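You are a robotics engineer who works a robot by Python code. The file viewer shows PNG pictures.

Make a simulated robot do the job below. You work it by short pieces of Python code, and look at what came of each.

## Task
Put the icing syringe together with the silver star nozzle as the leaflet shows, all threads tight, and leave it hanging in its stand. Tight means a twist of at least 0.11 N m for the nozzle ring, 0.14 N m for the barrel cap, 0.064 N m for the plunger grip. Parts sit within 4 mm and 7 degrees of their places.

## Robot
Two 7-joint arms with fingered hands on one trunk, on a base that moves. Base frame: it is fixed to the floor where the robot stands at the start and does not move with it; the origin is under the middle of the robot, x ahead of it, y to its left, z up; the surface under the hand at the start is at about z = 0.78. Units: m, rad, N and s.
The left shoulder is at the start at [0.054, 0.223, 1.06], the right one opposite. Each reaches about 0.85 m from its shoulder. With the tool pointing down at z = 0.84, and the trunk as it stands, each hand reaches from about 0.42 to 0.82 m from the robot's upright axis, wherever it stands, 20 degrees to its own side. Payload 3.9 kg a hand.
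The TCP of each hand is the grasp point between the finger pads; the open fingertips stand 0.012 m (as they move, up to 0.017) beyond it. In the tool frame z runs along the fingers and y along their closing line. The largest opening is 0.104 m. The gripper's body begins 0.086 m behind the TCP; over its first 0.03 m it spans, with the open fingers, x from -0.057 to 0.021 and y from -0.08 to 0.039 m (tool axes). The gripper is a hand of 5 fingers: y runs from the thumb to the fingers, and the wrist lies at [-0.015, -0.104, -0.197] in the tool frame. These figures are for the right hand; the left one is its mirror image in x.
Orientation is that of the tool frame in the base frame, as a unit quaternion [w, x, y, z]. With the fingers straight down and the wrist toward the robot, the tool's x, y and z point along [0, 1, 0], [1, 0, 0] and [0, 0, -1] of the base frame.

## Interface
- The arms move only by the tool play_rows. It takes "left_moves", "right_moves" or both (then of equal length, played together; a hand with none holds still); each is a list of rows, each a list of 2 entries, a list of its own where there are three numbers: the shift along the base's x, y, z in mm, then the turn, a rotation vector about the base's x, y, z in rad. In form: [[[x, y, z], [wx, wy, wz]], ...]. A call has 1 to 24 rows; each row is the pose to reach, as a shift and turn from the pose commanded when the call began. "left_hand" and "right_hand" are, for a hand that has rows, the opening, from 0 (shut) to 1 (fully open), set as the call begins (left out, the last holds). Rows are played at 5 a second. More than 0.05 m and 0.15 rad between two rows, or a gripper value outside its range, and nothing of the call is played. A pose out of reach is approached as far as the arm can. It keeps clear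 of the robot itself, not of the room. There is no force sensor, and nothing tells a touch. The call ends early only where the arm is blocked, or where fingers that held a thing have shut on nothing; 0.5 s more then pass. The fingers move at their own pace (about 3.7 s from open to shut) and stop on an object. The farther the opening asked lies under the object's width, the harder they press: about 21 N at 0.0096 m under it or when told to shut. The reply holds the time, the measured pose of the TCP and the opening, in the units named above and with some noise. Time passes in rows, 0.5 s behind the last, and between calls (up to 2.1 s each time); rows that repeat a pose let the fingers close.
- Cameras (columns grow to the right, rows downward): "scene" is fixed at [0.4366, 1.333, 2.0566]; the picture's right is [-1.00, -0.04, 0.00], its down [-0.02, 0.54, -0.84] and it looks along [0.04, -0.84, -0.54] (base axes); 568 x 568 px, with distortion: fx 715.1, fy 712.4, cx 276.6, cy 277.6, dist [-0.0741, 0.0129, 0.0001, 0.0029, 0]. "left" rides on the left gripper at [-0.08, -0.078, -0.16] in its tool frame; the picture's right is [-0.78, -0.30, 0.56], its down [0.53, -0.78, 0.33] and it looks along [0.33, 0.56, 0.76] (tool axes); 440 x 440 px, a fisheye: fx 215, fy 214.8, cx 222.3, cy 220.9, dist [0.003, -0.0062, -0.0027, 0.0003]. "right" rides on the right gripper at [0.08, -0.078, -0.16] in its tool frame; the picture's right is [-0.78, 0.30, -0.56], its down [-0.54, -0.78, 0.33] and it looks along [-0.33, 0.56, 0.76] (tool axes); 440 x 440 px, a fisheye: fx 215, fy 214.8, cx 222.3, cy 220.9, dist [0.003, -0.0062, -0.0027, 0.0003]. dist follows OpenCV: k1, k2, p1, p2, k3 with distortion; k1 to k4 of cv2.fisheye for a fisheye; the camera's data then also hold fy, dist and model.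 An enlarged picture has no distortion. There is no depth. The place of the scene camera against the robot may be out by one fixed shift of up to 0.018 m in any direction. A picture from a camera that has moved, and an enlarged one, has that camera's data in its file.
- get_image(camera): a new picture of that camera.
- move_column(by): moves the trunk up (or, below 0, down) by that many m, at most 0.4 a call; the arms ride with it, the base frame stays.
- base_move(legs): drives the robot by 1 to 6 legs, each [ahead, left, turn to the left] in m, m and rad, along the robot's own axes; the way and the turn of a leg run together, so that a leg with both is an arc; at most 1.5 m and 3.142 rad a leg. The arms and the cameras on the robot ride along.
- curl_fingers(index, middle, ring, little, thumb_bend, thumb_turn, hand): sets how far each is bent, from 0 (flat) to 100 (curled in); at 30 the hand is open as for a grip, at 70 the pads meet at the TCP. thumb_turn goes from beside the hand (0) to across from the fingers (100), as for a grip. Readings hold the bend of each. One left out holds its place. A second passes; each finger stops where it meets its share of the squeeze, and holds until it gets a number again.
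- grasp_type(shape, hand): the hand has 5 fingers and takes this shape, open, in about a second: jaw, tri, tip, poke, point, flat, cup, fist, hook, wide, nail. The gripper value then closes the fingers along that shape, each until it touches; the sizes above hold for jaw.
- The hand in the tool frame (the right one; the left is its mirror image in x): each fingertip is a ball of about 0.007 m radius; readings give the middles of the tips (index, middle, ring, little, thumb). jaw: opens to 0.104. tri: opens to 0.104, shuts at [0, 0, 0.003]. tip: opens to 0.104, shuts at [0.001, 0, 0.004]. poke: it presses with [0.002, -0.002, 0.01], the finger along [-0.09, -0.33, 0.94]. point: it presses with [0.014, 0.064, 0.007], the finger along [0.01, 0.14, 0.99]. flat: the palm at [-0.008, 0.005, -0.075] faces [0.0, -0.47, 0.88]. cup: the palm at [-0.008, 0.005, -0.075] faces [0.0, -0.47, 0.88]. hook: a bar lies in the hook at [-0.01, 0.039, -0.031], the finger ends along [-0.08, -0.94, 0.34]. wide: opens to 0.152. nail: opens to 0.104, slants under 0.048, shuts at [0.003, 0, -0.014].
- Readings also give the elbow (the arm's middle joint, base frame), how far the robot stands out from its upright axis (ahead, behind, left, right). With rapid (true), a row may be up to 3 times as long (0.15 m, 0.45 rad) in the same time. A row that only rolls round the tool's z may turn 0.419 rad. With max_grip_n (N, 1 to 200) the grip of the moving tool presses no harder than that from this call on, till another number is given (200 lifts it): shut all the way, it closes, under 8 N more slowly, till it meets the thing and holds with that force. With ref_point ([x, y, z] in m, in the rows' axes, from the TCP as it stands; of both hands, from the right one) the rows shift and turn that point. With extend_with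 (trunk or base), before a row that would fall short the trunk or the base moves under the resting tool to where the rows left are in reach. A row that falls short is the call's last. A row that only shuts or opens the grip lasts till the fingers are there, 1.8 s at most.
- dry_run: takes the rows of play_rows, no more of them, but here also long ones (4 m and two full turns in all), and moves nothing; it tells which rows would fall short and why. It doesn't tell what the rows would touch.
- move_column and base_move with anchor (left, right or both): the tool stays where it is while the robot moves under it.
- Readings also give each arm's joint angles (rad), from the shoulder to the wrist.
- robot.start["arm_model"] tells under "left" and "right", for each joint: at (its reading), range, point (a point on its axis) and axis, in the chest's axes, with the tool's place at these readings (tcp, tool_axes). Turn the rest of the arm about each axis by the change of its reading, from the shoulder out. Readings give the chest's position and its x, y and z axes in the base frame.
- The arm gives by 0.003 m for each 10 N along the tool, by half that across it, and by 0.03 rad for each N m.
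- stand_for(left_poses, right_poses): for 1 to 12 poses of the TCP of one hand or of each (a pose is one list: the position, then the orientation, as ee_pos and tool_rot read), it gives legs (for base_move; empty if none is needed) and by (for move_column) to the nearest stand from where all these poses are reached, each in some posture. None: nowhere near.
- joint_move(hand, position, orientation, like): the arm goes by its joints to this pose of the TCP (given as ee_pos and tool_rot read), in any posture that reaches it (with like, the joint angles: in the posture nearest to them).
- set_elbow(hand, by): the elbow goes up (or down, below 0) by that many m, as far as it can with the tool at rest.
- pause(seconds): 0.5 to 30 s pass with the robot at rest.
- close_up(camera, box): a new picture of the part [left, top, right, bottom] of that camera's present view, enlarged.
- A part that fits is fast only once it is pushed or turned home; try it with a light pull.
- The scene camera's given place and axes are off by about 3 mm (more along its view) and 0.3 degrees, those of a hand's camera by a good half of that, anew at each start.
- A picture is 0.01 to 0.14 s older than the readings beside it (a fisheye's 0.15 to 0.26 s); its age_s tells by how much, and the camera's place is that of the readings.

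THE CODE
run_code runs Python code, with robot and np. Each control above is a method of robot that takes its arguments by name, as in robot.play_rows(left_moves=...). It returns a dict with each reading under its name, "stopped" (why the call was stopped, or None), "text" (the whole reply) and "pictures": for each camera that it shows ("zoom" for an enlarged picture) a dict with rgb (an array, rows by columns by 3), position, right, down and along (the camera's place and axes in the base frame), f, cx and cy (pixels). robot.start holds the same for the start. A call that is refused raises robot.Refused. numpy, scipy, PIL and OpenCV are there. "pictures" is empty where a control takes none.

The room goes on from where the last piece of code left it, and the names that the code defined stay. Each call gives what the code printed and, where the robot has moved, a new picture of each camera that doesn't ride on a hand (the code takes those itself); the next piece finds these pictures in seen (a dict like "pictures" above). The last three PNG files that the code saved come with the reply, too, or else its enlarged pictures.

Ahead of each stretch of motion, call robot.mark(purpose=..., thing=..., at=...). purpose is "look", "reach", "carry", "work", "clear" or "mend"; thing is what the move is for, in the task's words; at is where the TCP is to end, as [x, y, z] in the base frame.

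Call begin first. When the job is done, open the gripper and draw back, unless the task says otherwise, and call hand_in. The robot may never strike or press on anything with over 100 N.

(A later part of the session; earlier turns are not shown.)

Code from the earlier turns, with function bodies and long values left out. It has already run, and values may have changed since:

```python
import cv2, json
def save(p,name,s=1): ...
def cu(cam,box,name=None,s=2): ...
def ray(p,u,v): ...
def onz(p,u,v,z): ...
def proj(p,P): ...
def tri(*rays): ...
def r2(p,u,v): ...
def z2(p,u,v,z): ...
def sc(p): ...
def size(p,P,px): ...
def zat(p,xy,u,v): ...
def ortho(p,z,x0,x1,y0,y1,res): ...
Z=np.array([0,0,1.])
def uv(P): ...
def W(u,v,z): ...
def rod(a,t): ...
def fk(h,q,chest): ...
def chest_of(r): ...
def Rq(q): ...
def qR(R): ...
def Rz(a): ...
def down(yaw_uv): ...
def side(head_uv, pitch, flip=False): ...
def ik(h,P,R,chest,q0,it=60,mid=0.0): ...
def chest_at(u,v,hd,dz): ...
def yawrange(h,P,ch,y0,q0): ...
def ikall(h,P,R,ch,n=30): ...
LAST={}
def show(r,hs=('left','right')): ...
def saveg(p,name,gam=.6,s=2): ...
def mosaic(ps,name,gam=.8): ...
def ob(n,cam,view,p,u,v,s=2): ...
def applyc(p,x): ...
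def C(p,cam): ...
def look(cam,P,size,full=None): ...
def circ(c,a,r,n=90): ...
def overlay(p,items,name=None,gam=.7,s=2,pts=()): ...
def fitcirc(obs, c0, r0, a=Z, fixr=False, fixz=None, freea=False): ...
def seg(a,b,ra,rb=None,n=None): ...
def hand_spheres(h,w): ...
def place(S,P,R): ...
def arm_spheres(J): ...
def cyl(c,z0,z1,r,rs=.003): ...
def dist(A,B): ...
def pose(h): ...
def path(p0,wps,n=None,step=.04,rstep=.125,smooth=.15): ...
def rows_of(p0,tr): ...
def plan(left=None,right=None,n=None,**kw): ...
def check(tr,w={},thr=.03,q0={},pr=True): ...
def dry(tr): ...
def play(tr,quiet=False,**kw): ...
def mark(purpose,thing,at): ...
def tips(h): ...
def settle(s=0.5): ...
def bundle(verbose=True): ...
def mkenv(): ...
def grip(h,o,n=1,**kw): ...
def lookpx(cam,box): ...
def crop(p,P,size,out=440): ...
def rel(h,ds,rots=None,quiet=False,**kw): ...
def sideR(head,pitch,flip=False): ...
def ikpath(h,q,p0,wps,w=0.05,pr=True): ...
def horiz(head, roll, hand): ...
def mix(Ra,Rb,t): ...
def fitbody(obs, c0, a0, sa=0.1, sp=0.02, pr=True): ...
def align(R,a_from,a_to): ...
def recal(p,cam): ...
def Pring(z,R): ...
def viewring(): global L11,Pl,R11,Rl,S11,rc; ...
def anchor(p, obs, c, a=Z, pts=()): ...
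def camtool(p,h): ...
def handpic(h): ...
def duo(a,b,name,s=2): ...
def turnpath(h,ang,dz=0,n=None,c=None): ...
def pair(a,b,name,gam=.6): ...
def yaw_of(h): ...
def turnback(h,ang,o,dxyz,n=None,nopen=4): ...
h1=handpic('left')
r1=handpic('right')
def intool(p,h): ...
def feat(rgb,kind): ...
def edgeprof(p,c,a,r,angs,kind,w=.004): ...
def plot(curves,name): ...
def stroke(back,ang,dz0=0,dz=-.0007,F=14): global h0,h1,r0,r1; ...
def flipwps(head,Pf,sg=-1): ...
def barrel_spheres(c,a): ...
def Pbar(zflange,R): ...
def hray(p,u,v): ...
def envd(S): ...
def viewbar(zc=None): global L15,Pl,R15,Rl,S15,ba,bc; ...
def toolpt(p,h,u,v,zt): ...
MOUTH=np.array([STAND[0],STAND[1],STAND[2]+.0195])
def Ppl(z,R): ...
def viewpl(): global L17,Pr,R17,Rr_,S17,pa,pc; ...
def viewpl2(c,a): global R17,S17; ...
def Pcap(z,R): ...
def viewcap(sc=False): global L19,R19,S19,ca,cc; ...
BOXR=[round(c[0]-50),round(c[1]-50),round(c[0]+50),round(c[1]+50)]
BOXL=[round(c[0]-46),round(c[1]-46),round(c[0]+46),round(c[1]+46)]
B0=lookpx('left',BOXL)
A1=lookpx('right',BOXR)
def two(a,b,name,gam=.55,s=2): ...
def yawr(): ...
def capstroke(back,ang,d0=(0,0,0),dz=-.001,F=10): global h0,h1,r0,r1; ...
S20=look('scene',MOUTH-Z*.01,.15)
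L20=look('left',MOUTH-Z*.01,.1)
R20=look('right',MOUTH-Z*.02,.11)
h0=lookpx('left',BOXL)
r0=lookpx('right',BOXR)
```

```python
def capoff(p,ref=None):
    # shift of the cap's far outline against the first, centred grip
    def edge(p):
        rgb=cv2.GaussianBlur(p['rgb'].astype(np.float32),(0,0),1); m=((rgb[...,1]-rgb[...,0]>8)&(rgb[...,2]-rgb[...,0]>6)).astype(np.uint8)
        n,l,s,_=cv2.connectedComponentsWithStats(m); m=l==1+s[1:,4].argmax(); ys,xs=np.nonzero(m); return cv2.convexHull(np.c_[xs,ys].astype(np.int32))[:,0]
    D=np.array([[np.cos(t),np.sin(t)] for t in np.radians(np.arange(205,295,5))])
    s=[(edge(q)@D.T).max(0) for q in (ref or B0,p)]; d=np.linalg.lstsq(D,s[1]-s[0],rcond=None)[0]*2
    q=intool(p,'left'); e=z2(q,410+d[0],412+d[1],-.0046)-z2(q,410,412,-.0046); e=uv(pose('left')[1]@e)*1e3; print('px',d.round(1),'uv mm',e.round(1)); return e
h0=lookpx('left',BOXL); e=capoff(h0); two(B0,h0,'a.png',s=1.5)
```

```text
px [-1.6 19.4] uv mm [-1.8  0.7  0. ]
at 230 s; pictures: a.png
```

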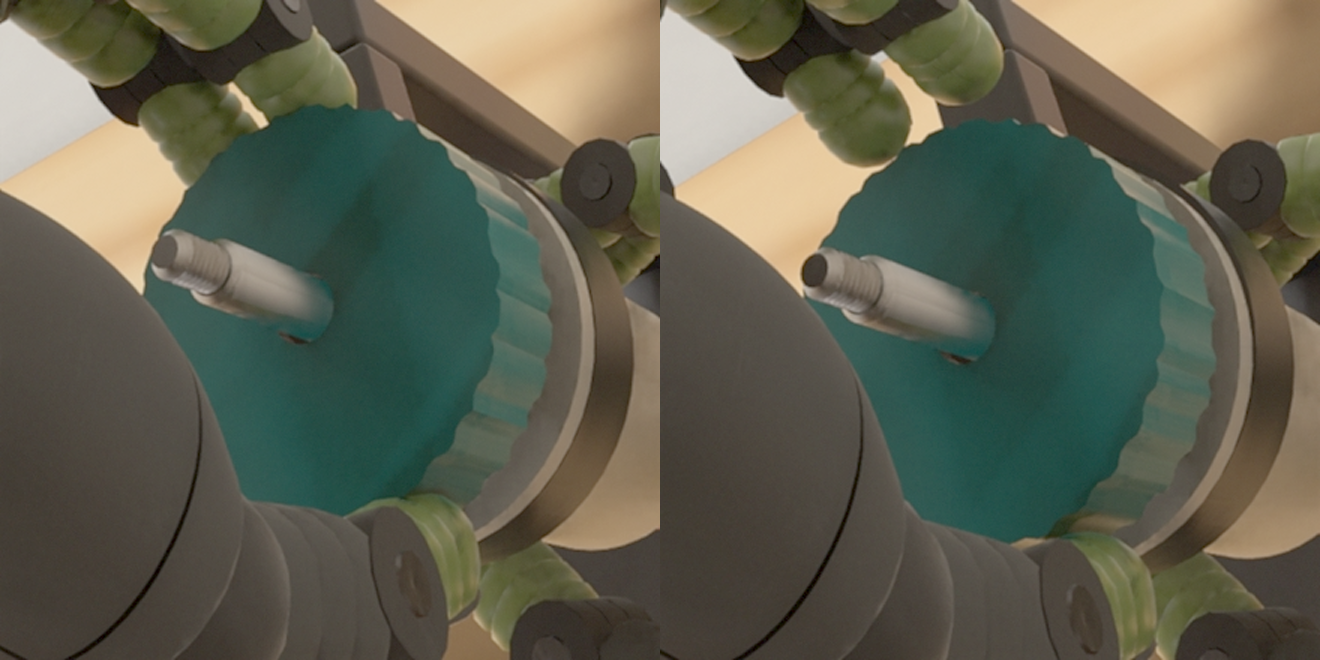

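```python
def capturn(e,ang,drift=(0,0,-1.3),F=10):
    global h0,h1,r0,r1
    rel('left',[(e[0]*.85,e[1]*.85,0)]*4,left_hand=0,max_grip_n=F); h0=lookpx('left',BOXL); r0=lookpx('right',BOXR); y0=yawr(); print(np.array(LAST['left_fingertips'])[[0,1,4]].tolist())
    t=turnpath('left',ang,n=int(abs(ang)/9.5))['left']; t=[(P+W(*drift)*1e-3*(i+1)/len(t),R) for i,(P,R) in enumerate(t)]
    play({'left':t}); show(LAST,('right',)); h1=lookpx('left',BOXL); r1=lookpx('right',BOXR); print(np.array(LAST['left_fingertips'])[[0,1,4]].tolist(),np.array(LAST['right_fingertips'])[[0,1,4]].tolist(),'right heading',y0,yawr())
    two(h0,h1,'a.png',s=1.5); two(r0,r1,'b.png',s=1.5)
capturn(e,-128,(-1,-.8,-1.3))
```

```text
t 231.0 stopped None
left uv [ 0.5742 -0.4288  0.9786] z [-0.004 -0.002 -1.   ] y [ 0.997  0.073 -0.004] w 0.0494 q [2.011, -0.162, -1.635, 0.955, 1.222, -1.714, 1.648] elb [ 0.472 -0.116  1.151] bend [52.0, 53.0, 97.0, 98.0, 49.0, 100.0]
[[-0.0097, 0.0304, 0.0034], [0.0095, 0.0302, 0.0039], [-0.0001, -0.0356, 0.0035]]
t 234.2 stopped None
left uv [ 0.5722 -0.4306  0.9767] z [-0.008  0.003 -1.   ] y [-0.564 -0.826  0.002] w 0.0482 q [1.81, -0.047, -1.178, 0.602, 1.836, -1.494, -0.956] elb [ 0.509 -0.09   1.097] bend [53.0, 53.0, 100.0, 100.0, 52.0, 100.0]
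 err mm [-1.1 -1.  -0.6] mrad [-2.  8. -8.]
t 234.2 stopped None
right uv [ 0.5705 -0.4334  0.918 ] z [ 0.566  0.806 -0.172] y [ 0.818 -0.575  0.001] w 0.037 q [1.349, 0.887, -1.433, 1.698, 2.379, -0.024, 0.398] elb [ 0.077 -0.595  0.984] bend [56.0, 55.0, 100.0, 100.0, 55.0, 100.0]
[[-0.0097, 0.0304, 0.0034], [0.0084, 0.0285, 0.0037], [0.0013, -0.0352, 0.0028]] [[0.0089, 0.0259, 0.0038], [-0.009, 0.0257, 0.0038], [0.0008, -0.028, 0.0033]] right heading 54.92 54.9
at 234 s; pictures: scene, a.png, b.png
```

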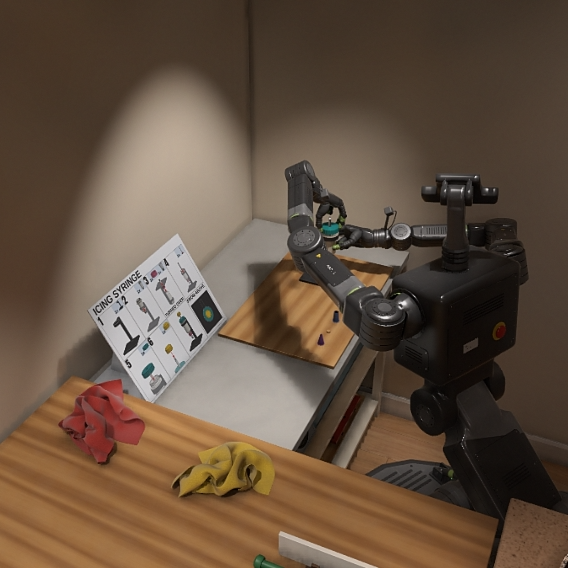

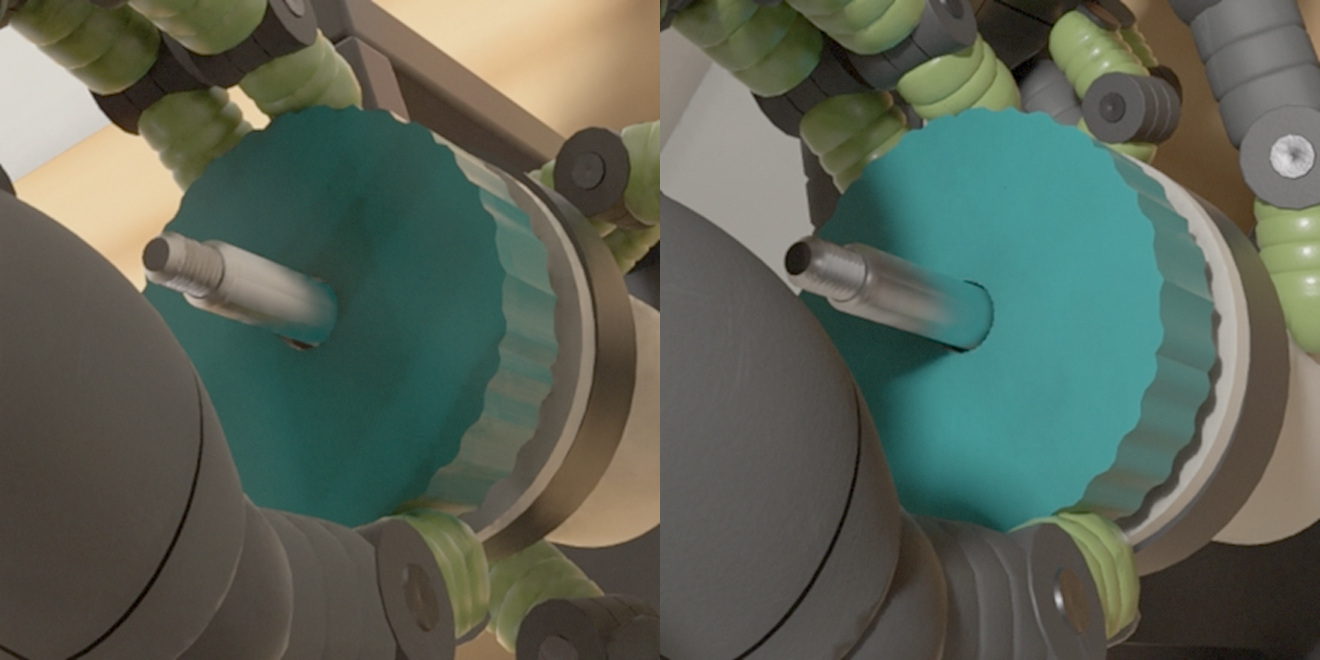

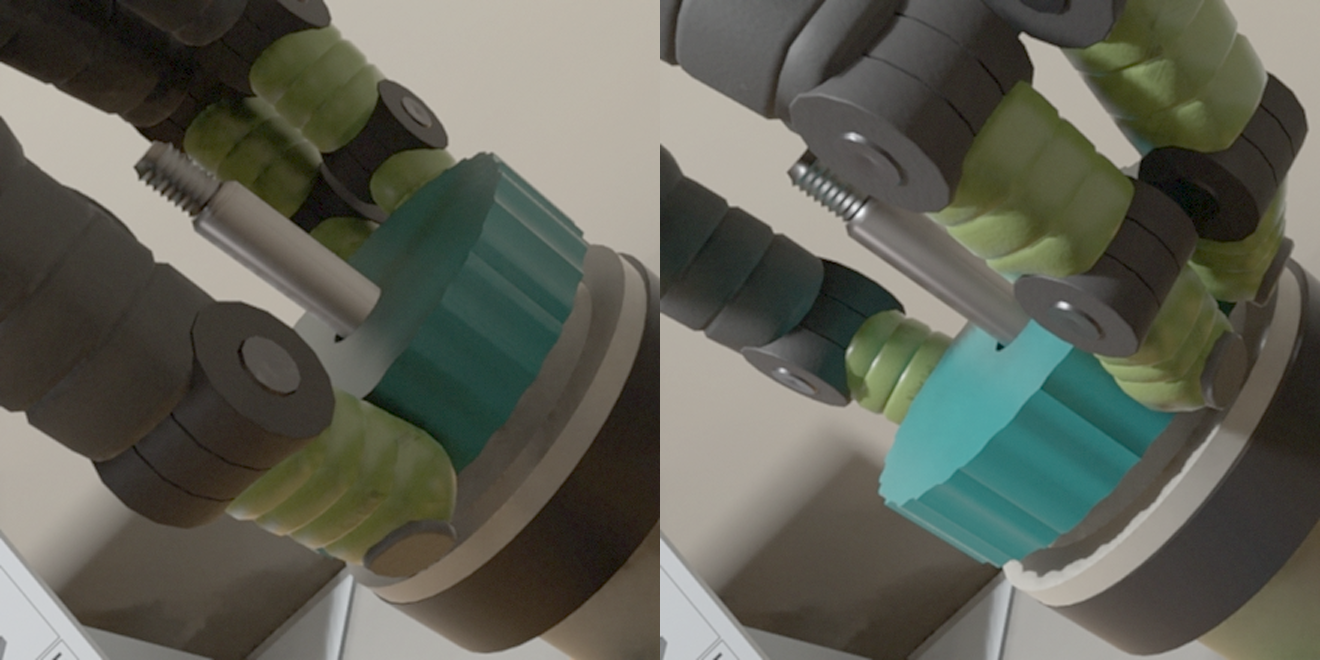

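```python
turnback('left',128,0.6,W(.0015,.0005,0)); e=capoff(lookpx('left',BOXL))
if np.linalg.norm(e)<4: capturn(e*.7,-128,(0,0,-1.0))
```

```text
t 238.1 stopped None
left uv [ 0.5755 -0.4292  0.978 ] z [-0.005  0.008 -1.   ] y [ 0.998  0.069 -0.004] w 0.0622 q [2.033, -0.175, -1.684, 0.934, 1.272, -1.689, 1.641] elb [ 0.47  -0.119  1.156] bend [46.0, 46.0, 95.0, 96.0, 46.0, 100.0]
 err mm [1.8 0.9 1.3] mrad [8. 5. 4.]
px [-10.   14.7] uv mm [-0.9  1.5  0. ]
t 239.4 stopped None
left uv [ 0.5752 -0.4294  0.9779] z [-0.005  0.008 -1.   ] y [ 0.998  0.066 -0.004] w 0.0491 q [2.035, -0.169, -1.682, 0.946, 1.272, -1.691, 1.642] elb [ 0.472 -0.114  1.158] bend [53.0, 53.0, 97.0, 98.0, 49.0, 100.0]
[[-0.0097, 0.0296, 0.0046], [0.0095, 0.0299, 0.0039], [-0.0004, -0.0357, 0.0028]]
t 242.4 stopped None
left uv [ 0.5734 -0.4295  0.9775] z [ 0.007 -0.007 -1.   ] y [-0.56  -0.829  0.002] w 0.0481 q [1.829, -0.019, -1.269, 0.639, 1.916, -1.449, -0.951] elb [ 0.509 -0.082  1.101] bend [52.0, 52.0, 100.0, 100.0, 51.0, 100.0]
 err mm [-1.8 -0.1  0.6] mrad [-6.  2.  3.]
t 242.4 stopped None
right uv [ 0.5706 -0.4334  0.918 ] z [ 0.568  0.805 -0.17 ] y [ 0.817 -0.576 -0.   ] w 0.037 q [1.344, 0.883, -1.429, 1.693, 2.377, -0.028, 0.398] elb [ 0.08  -0.594  0.981] bend [55.0, 56.0, 100.0, 100.0, 55.0, 100.0]
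[[-0.0097, 0.0296, 0.0046], [0.0095, 0.0299, 0.0039], [-0.0001, -0.0354, 0.0029]] [[0.0089, 0.0259, 0.0038], [-0.009, 0.0257, 0.0038], [0.0013, -0.0289, 0.0035]] right heading 54.9 54.81
at 242 s; pictures: scene, a.png, b.png
```

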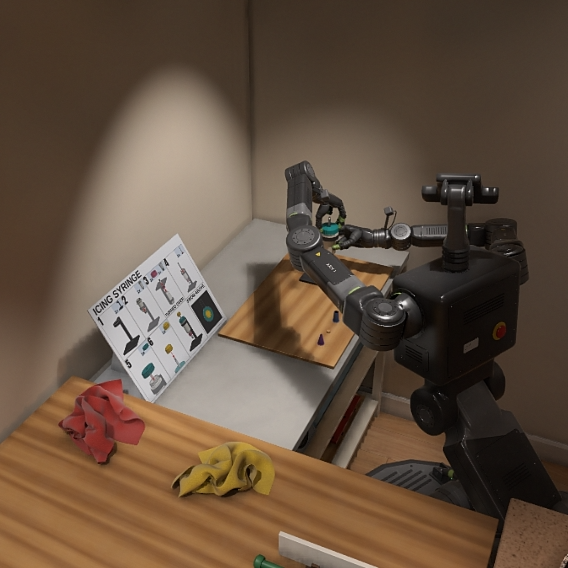

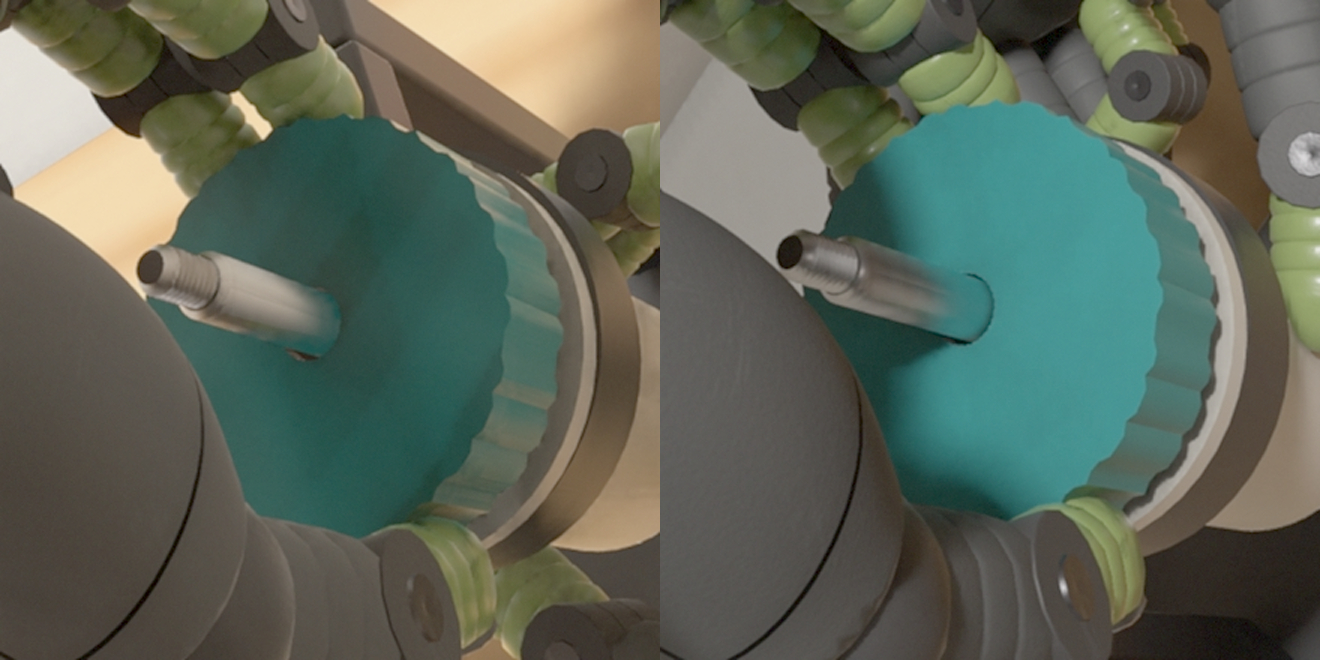

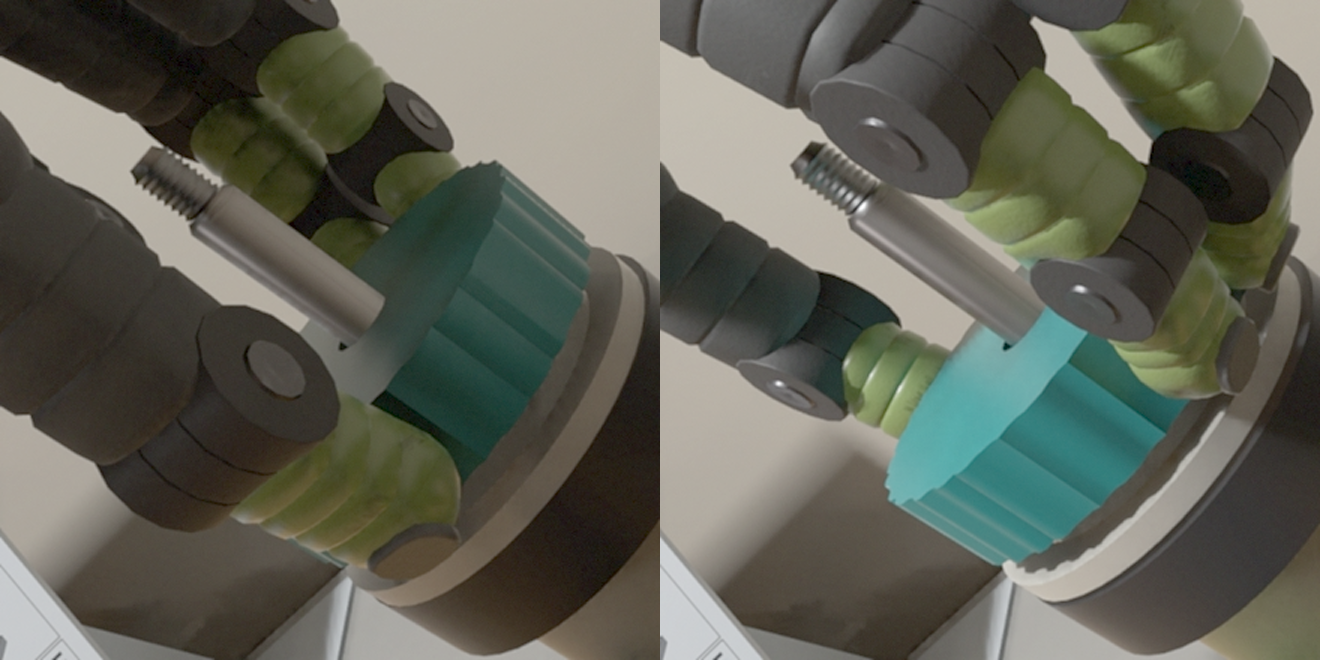

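```python
turnback('left',128,0.6,W(0,0,-.0005)); e=capoff(lookpx('left',BOXL))
if np.linalg.norm(e)<4: capturn(e*.6,-128,(0.3,-0.5,-1.0))
```

```text
t 246.4 stopped None
left uv [ 0.5747 -0.4285  0.9753] z [-0.01  -0.005 -1.   ] y [ 0.997  0.073 -0.011] w 0.0632 q [2.019, -0.161, -1.665, 0.962, 1.255, -1.695, 1.66] elb [ 0.471 -0.117  1.152] bend [46.0, 46.0, 95.0, 96.0, 46.0, 99.0]
 err mm [ 1.2  0.9 -1.7] mrad [-5. 10.  4.]
px [-2.3  0.2] uv mm [ 0.1  0.2 -0. ]
t 248.5 stopped None
left uv [ 0.5759 -0.4284  0.9766] z [-0.008 -0.002 -1.   ] y [ 0.998  0.07  -0.008] w 0.0481 q [2.021, -0.159, -1.667, 0.962, 1.255, -1.693, 1.658] elb [ 0.471 -0.117  1.152] bend [52.0, 53.0, 100.0, 100.0, 50.0, 100.0]
[[-0.0097, 0.0283, 0.0041], [0.0074, 0.03, 0.0038], [-0.0003, -0.0352, 0.003]]
t 251.5 stopped None
left uv [ 0.5786 -0.4333  0.9791] z [ 0.004 -0.004 -1.   ] y [-0.549 -0.836  0.002] w 0.0428 q [1.84, -0.044, -1.276, 0.579, 1.929, -1.452, -0.972] elb [ 0.508 -0.092  1.103] bend [50.0, 59.0, 100.0, 100.0, 53.0, 100.0]
 err mm [ 2.4 -4.3  3.5] mrad [-12.  -0.  12.]
t 251.5 stopped None
right uv [ 0.5682 -0.4334  0.9209] z [ 0.567  0.806 -0.169] y [ 0.818 -0.575  0.005] w 0.0367 q [1.351, 0.89, -1.436, 1.707, 2.375, -0.017, 0.4] elb [ 0.075 -0.598  0.985] bend [58.0, 57.0, 100.0, 100.0, 55.0, 100.0]
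[[-0.0071, 0.0321, 0.0035], [0.0092, 0.0218, 0.0028], [0.0007, -0.0261, 0.0026]] [[0.0079, 0.0234, 0.0027], [-0.008, 0.025, 0.0039], [-0.0001, -0.0293, 0.0025]] right heading 54.88 54.86
at 252 s; pictures: scene, a.png, b.png
```

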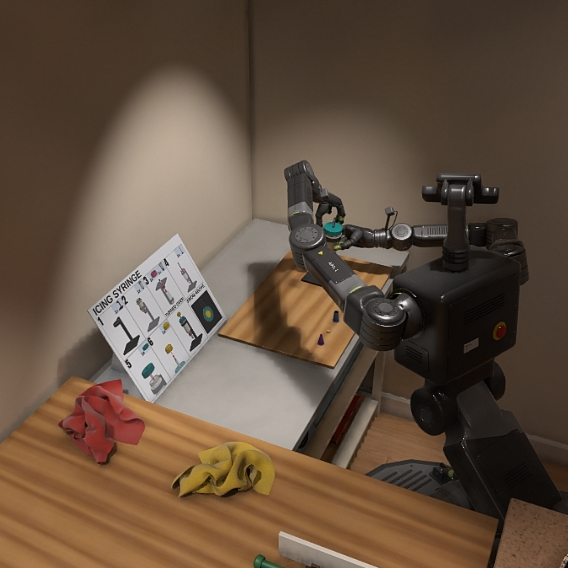

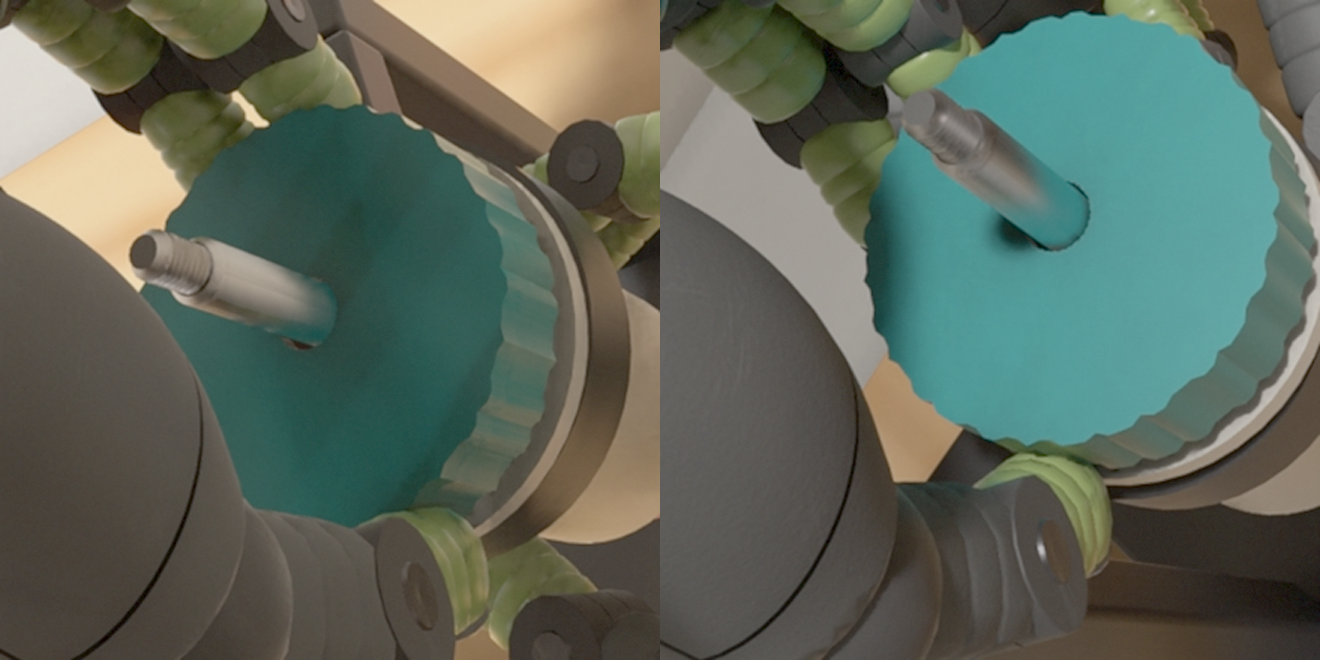

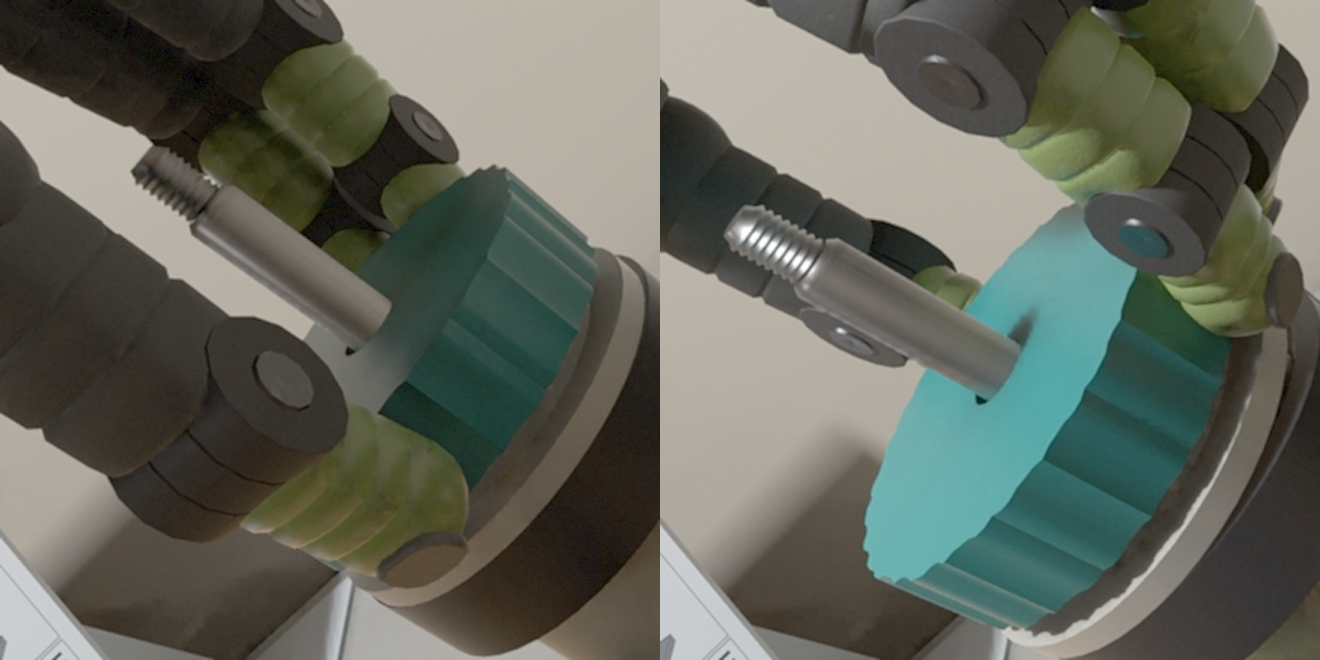

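```python
S20=look('scene',MOUTH-Z*.075,.3); overlay(S20,[(MOUTH,Z,[(-.015,.029),(-.0195,.03),(-.0335,.03),(.04,.002)])],'a.png')
L20=look('left',MOUTH-Z*.04,.2); overlay(L20,[(MOUTH,Z,[(-.015,.029),(-.0195,.03),(-.0335,.03),(.04,.002)])],'b.png')
R20=look('right',MOUTH-Z*.03,.17); overlay(R20,[(MOUTH,Z,[(-.015,.029),(-.0195,.03),(-.0335,.03),(.04,.002)])],'c.png')
```

```text
at 252 s; pictures: a.png, b.png, c.png
```

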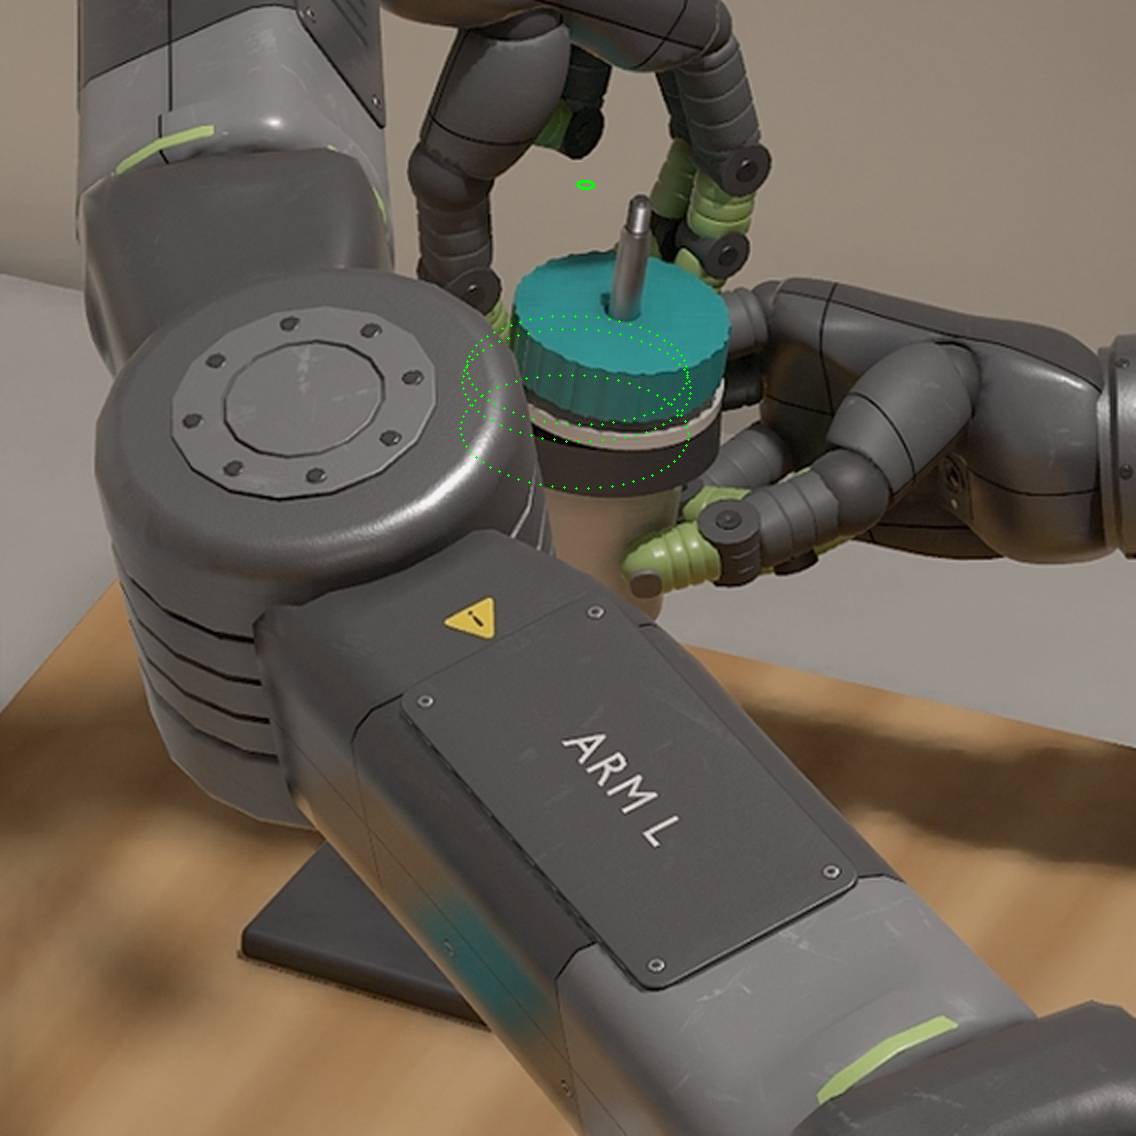

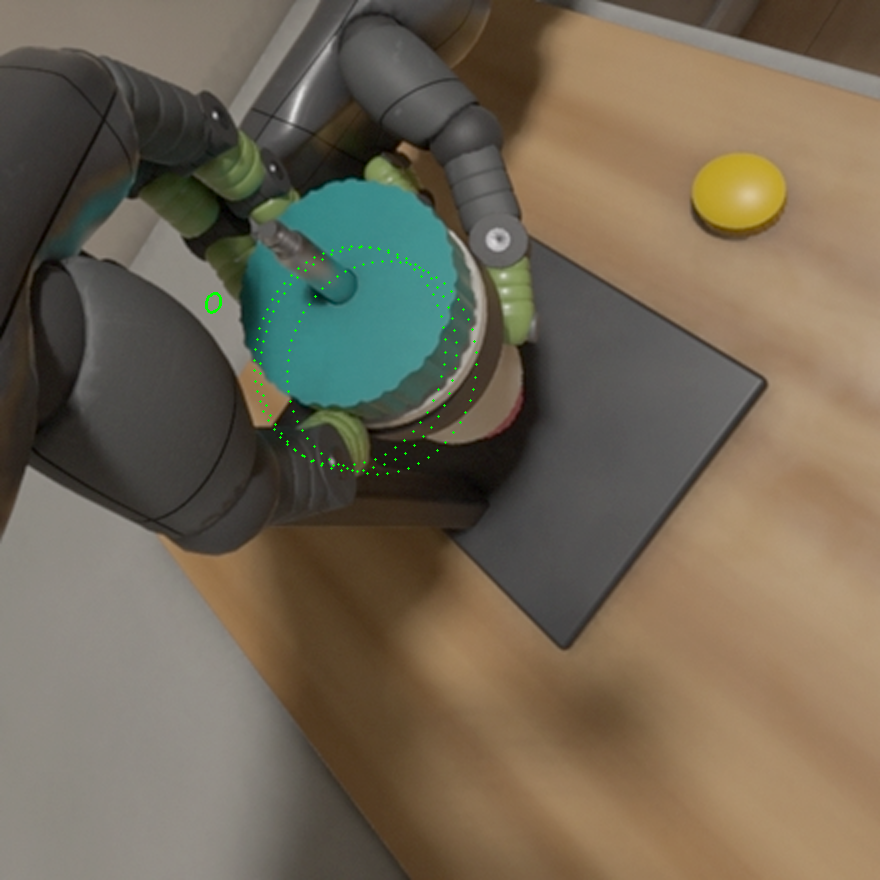

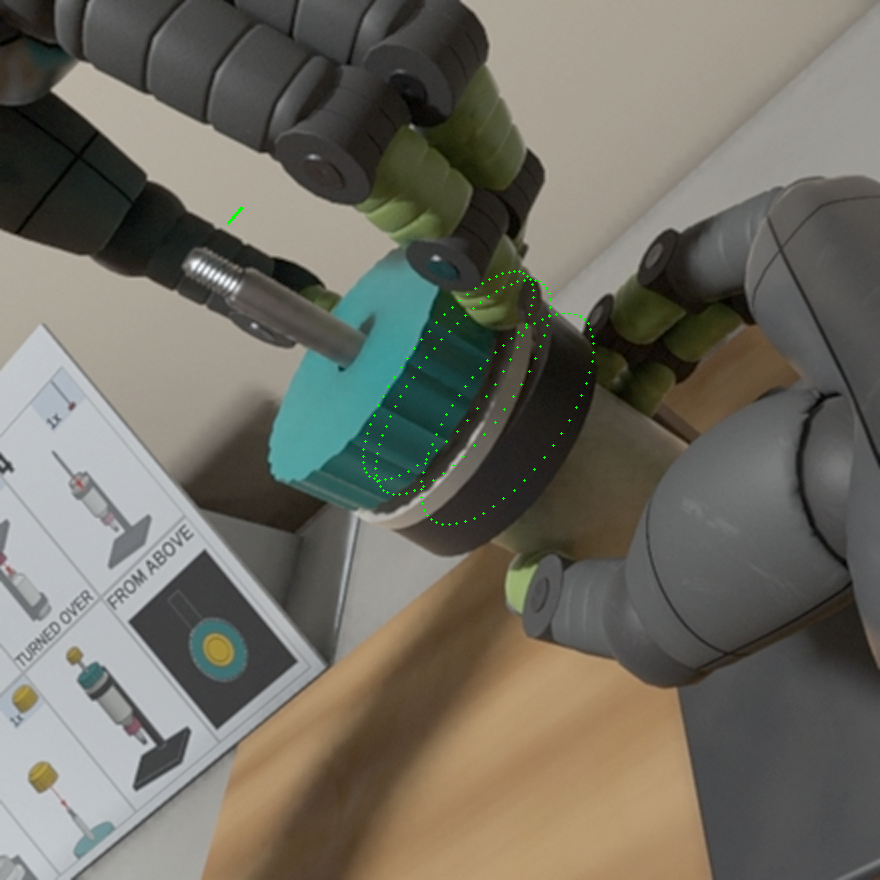

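```python
mark('mend','barrel cap',pose('left')[0])
rel('left',[(0,0,0)]*3+[(0,0,1)]*2,left_hand=0.66); show(LAST,('right',)); print(LAST['right_fingertips'])
PF=[(-.015,.029),(-.0195,.03),(-.0335,.03),(.04,.002)]
def viewst():
    global S20,L20,R20
    S20=look('scene',MOUTH-Z*.075,.3); overlay(S20,[(MOUTH,Z,PF)],'a.png')
    L20=look('left',MOUTH-Z*.04,.2); overlay(L20,[(MOUTH,Z,PF)],'b.png')
    R20=look('right',MOUTH-Z*.02,.14); overlay(R20,[(MOUTH,Z,PF)],'c.png')
viewst()
```

```text
t 253.7 stopped None
left uv [ 0.5751 -0.4292  0.9779] z [-0.001  0.008 -1.   ] y [-0.56  -0.829 -0.006] w 0.0677 q [1.84, -0.045, -1.276, 0.576, 1.93, -1.471, -0.977] elb [ 0.504 -0.091  1.104] bend [43.0, 43.0, 95.0, 96.0, 44.0, 99.0]
t 253.7 stopped None
right uv [ 0.5679 -0.4315  0.9191] z [ 0.566  0.807 -0.17 ] y [ 0.819 -0.574  0.003] w 0.0362 q [1.344, 0.888, -1.426, 1.698, 2.375, -0.031, 0.398] elb [ 0.076 -0.599  0.981] bend [58.0, 56.0, 100.0, 100.0, 55.0, 100.0]
[[0.0082, 0.0225, 0.0046], [-0.008, 0.025, 0.0039], [-0.0248, -0.0042, -0.0657], [-0.0362, -0.0049, -0.0698], [-0.0001, -0.0293, 0.0025]]
at 254 s; pictures: scene, a.png, b.png, c.png
```

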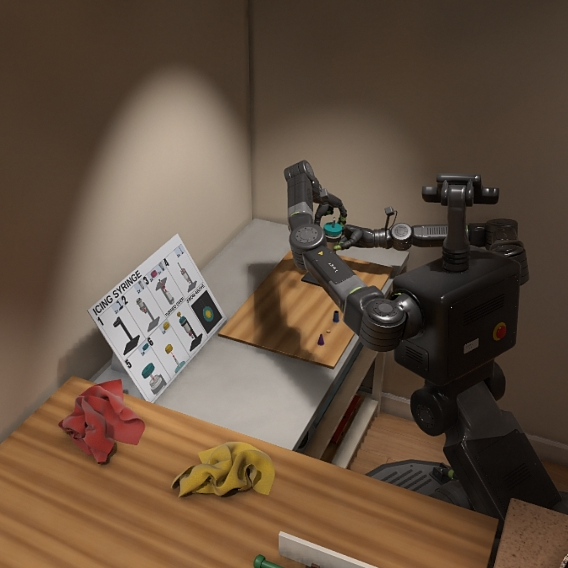

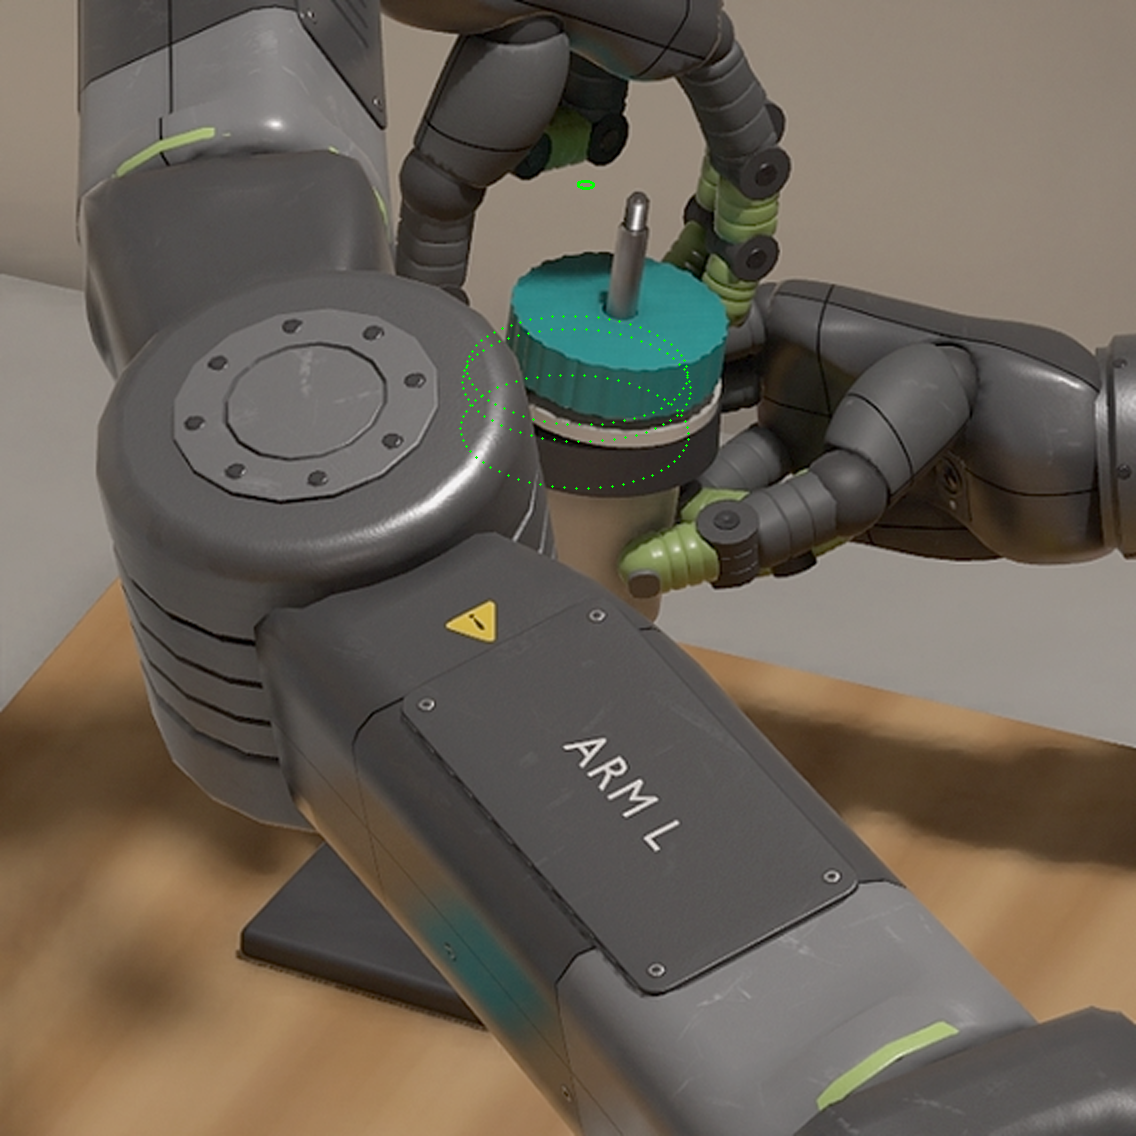

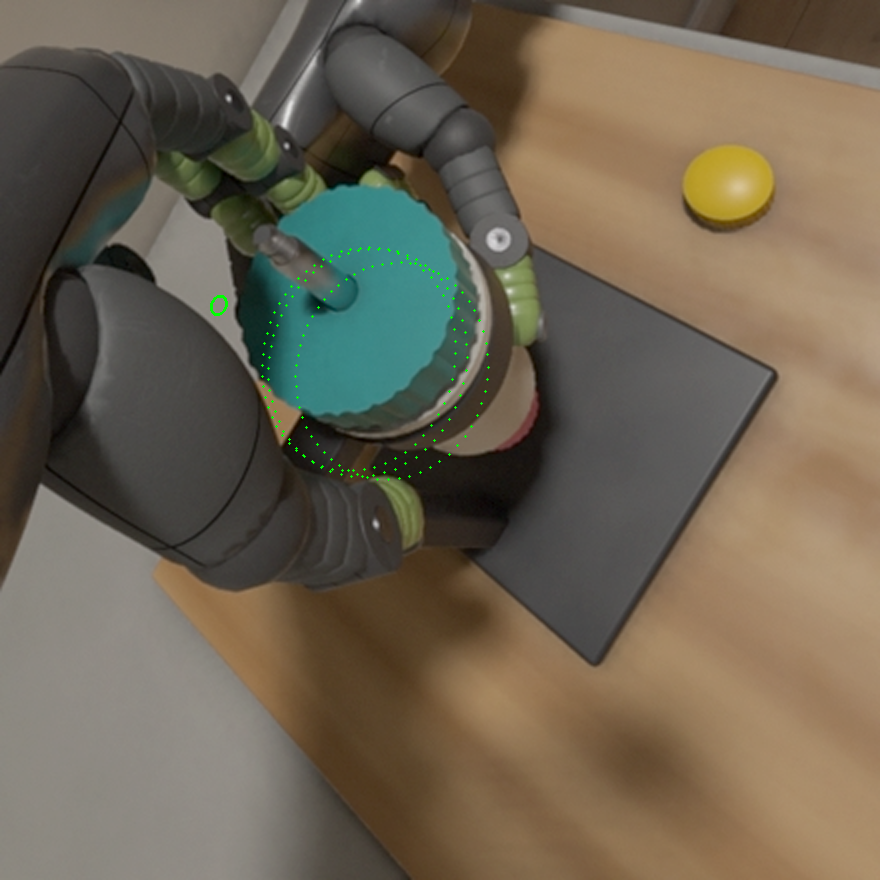

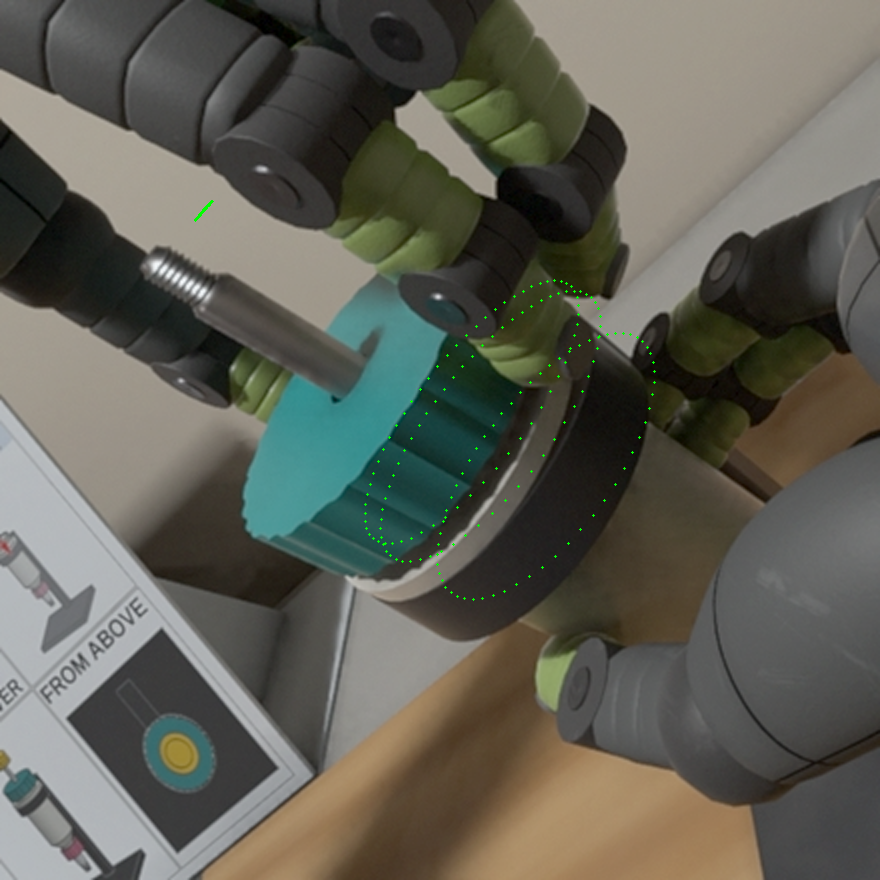

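```python
mark('mend','barrel',pose('right')[0])
rel('right',[(0,0,0)]*4,right_hand=0.54); print(LAST['right_fingertips']); show(LAST,('left',))
viewst()
```

```text
t 255.8 stopped None
right uv [ 0.5701 -0.4344  0.9178] z [ 0.565  0.807 -0.172] y [ 0.819 -0.574 -0.001] w 0.057 q [1.346, 0.887, -1.428, 1.696, 2.377, -0.03, 0.4] elb [ 0.077 -0.597  0.981] bend [48.0, 48.0, 95.0, 96.0, 48.0, 100.0]
[[0.008, 0.0353, 0.0042], [-0.0074, 0.0353, 0.0047], [-0.0246, -0.0065, -0.056], [-0.0362, -0.0074, -0.0617], [0.0007, -0.0376, 0.0036]]
t 255.8 stopped None
left uv [ 0.5757 -0.4295  0.9777] z [-0.001  0.008 -1.   ] y [-0.558 -0.83  -0.006] w 0.0677 q [1.841, -0.044, -1.276, 0.583, 1.93, -1.471, -0.974] elb [ 0.507 -0.087  1.104] bend [43.0, 43.0, 95.0, 96.0, 44.0, 99.0]
at 256 s; pictures: scene, a.png, b.png, c.png
```

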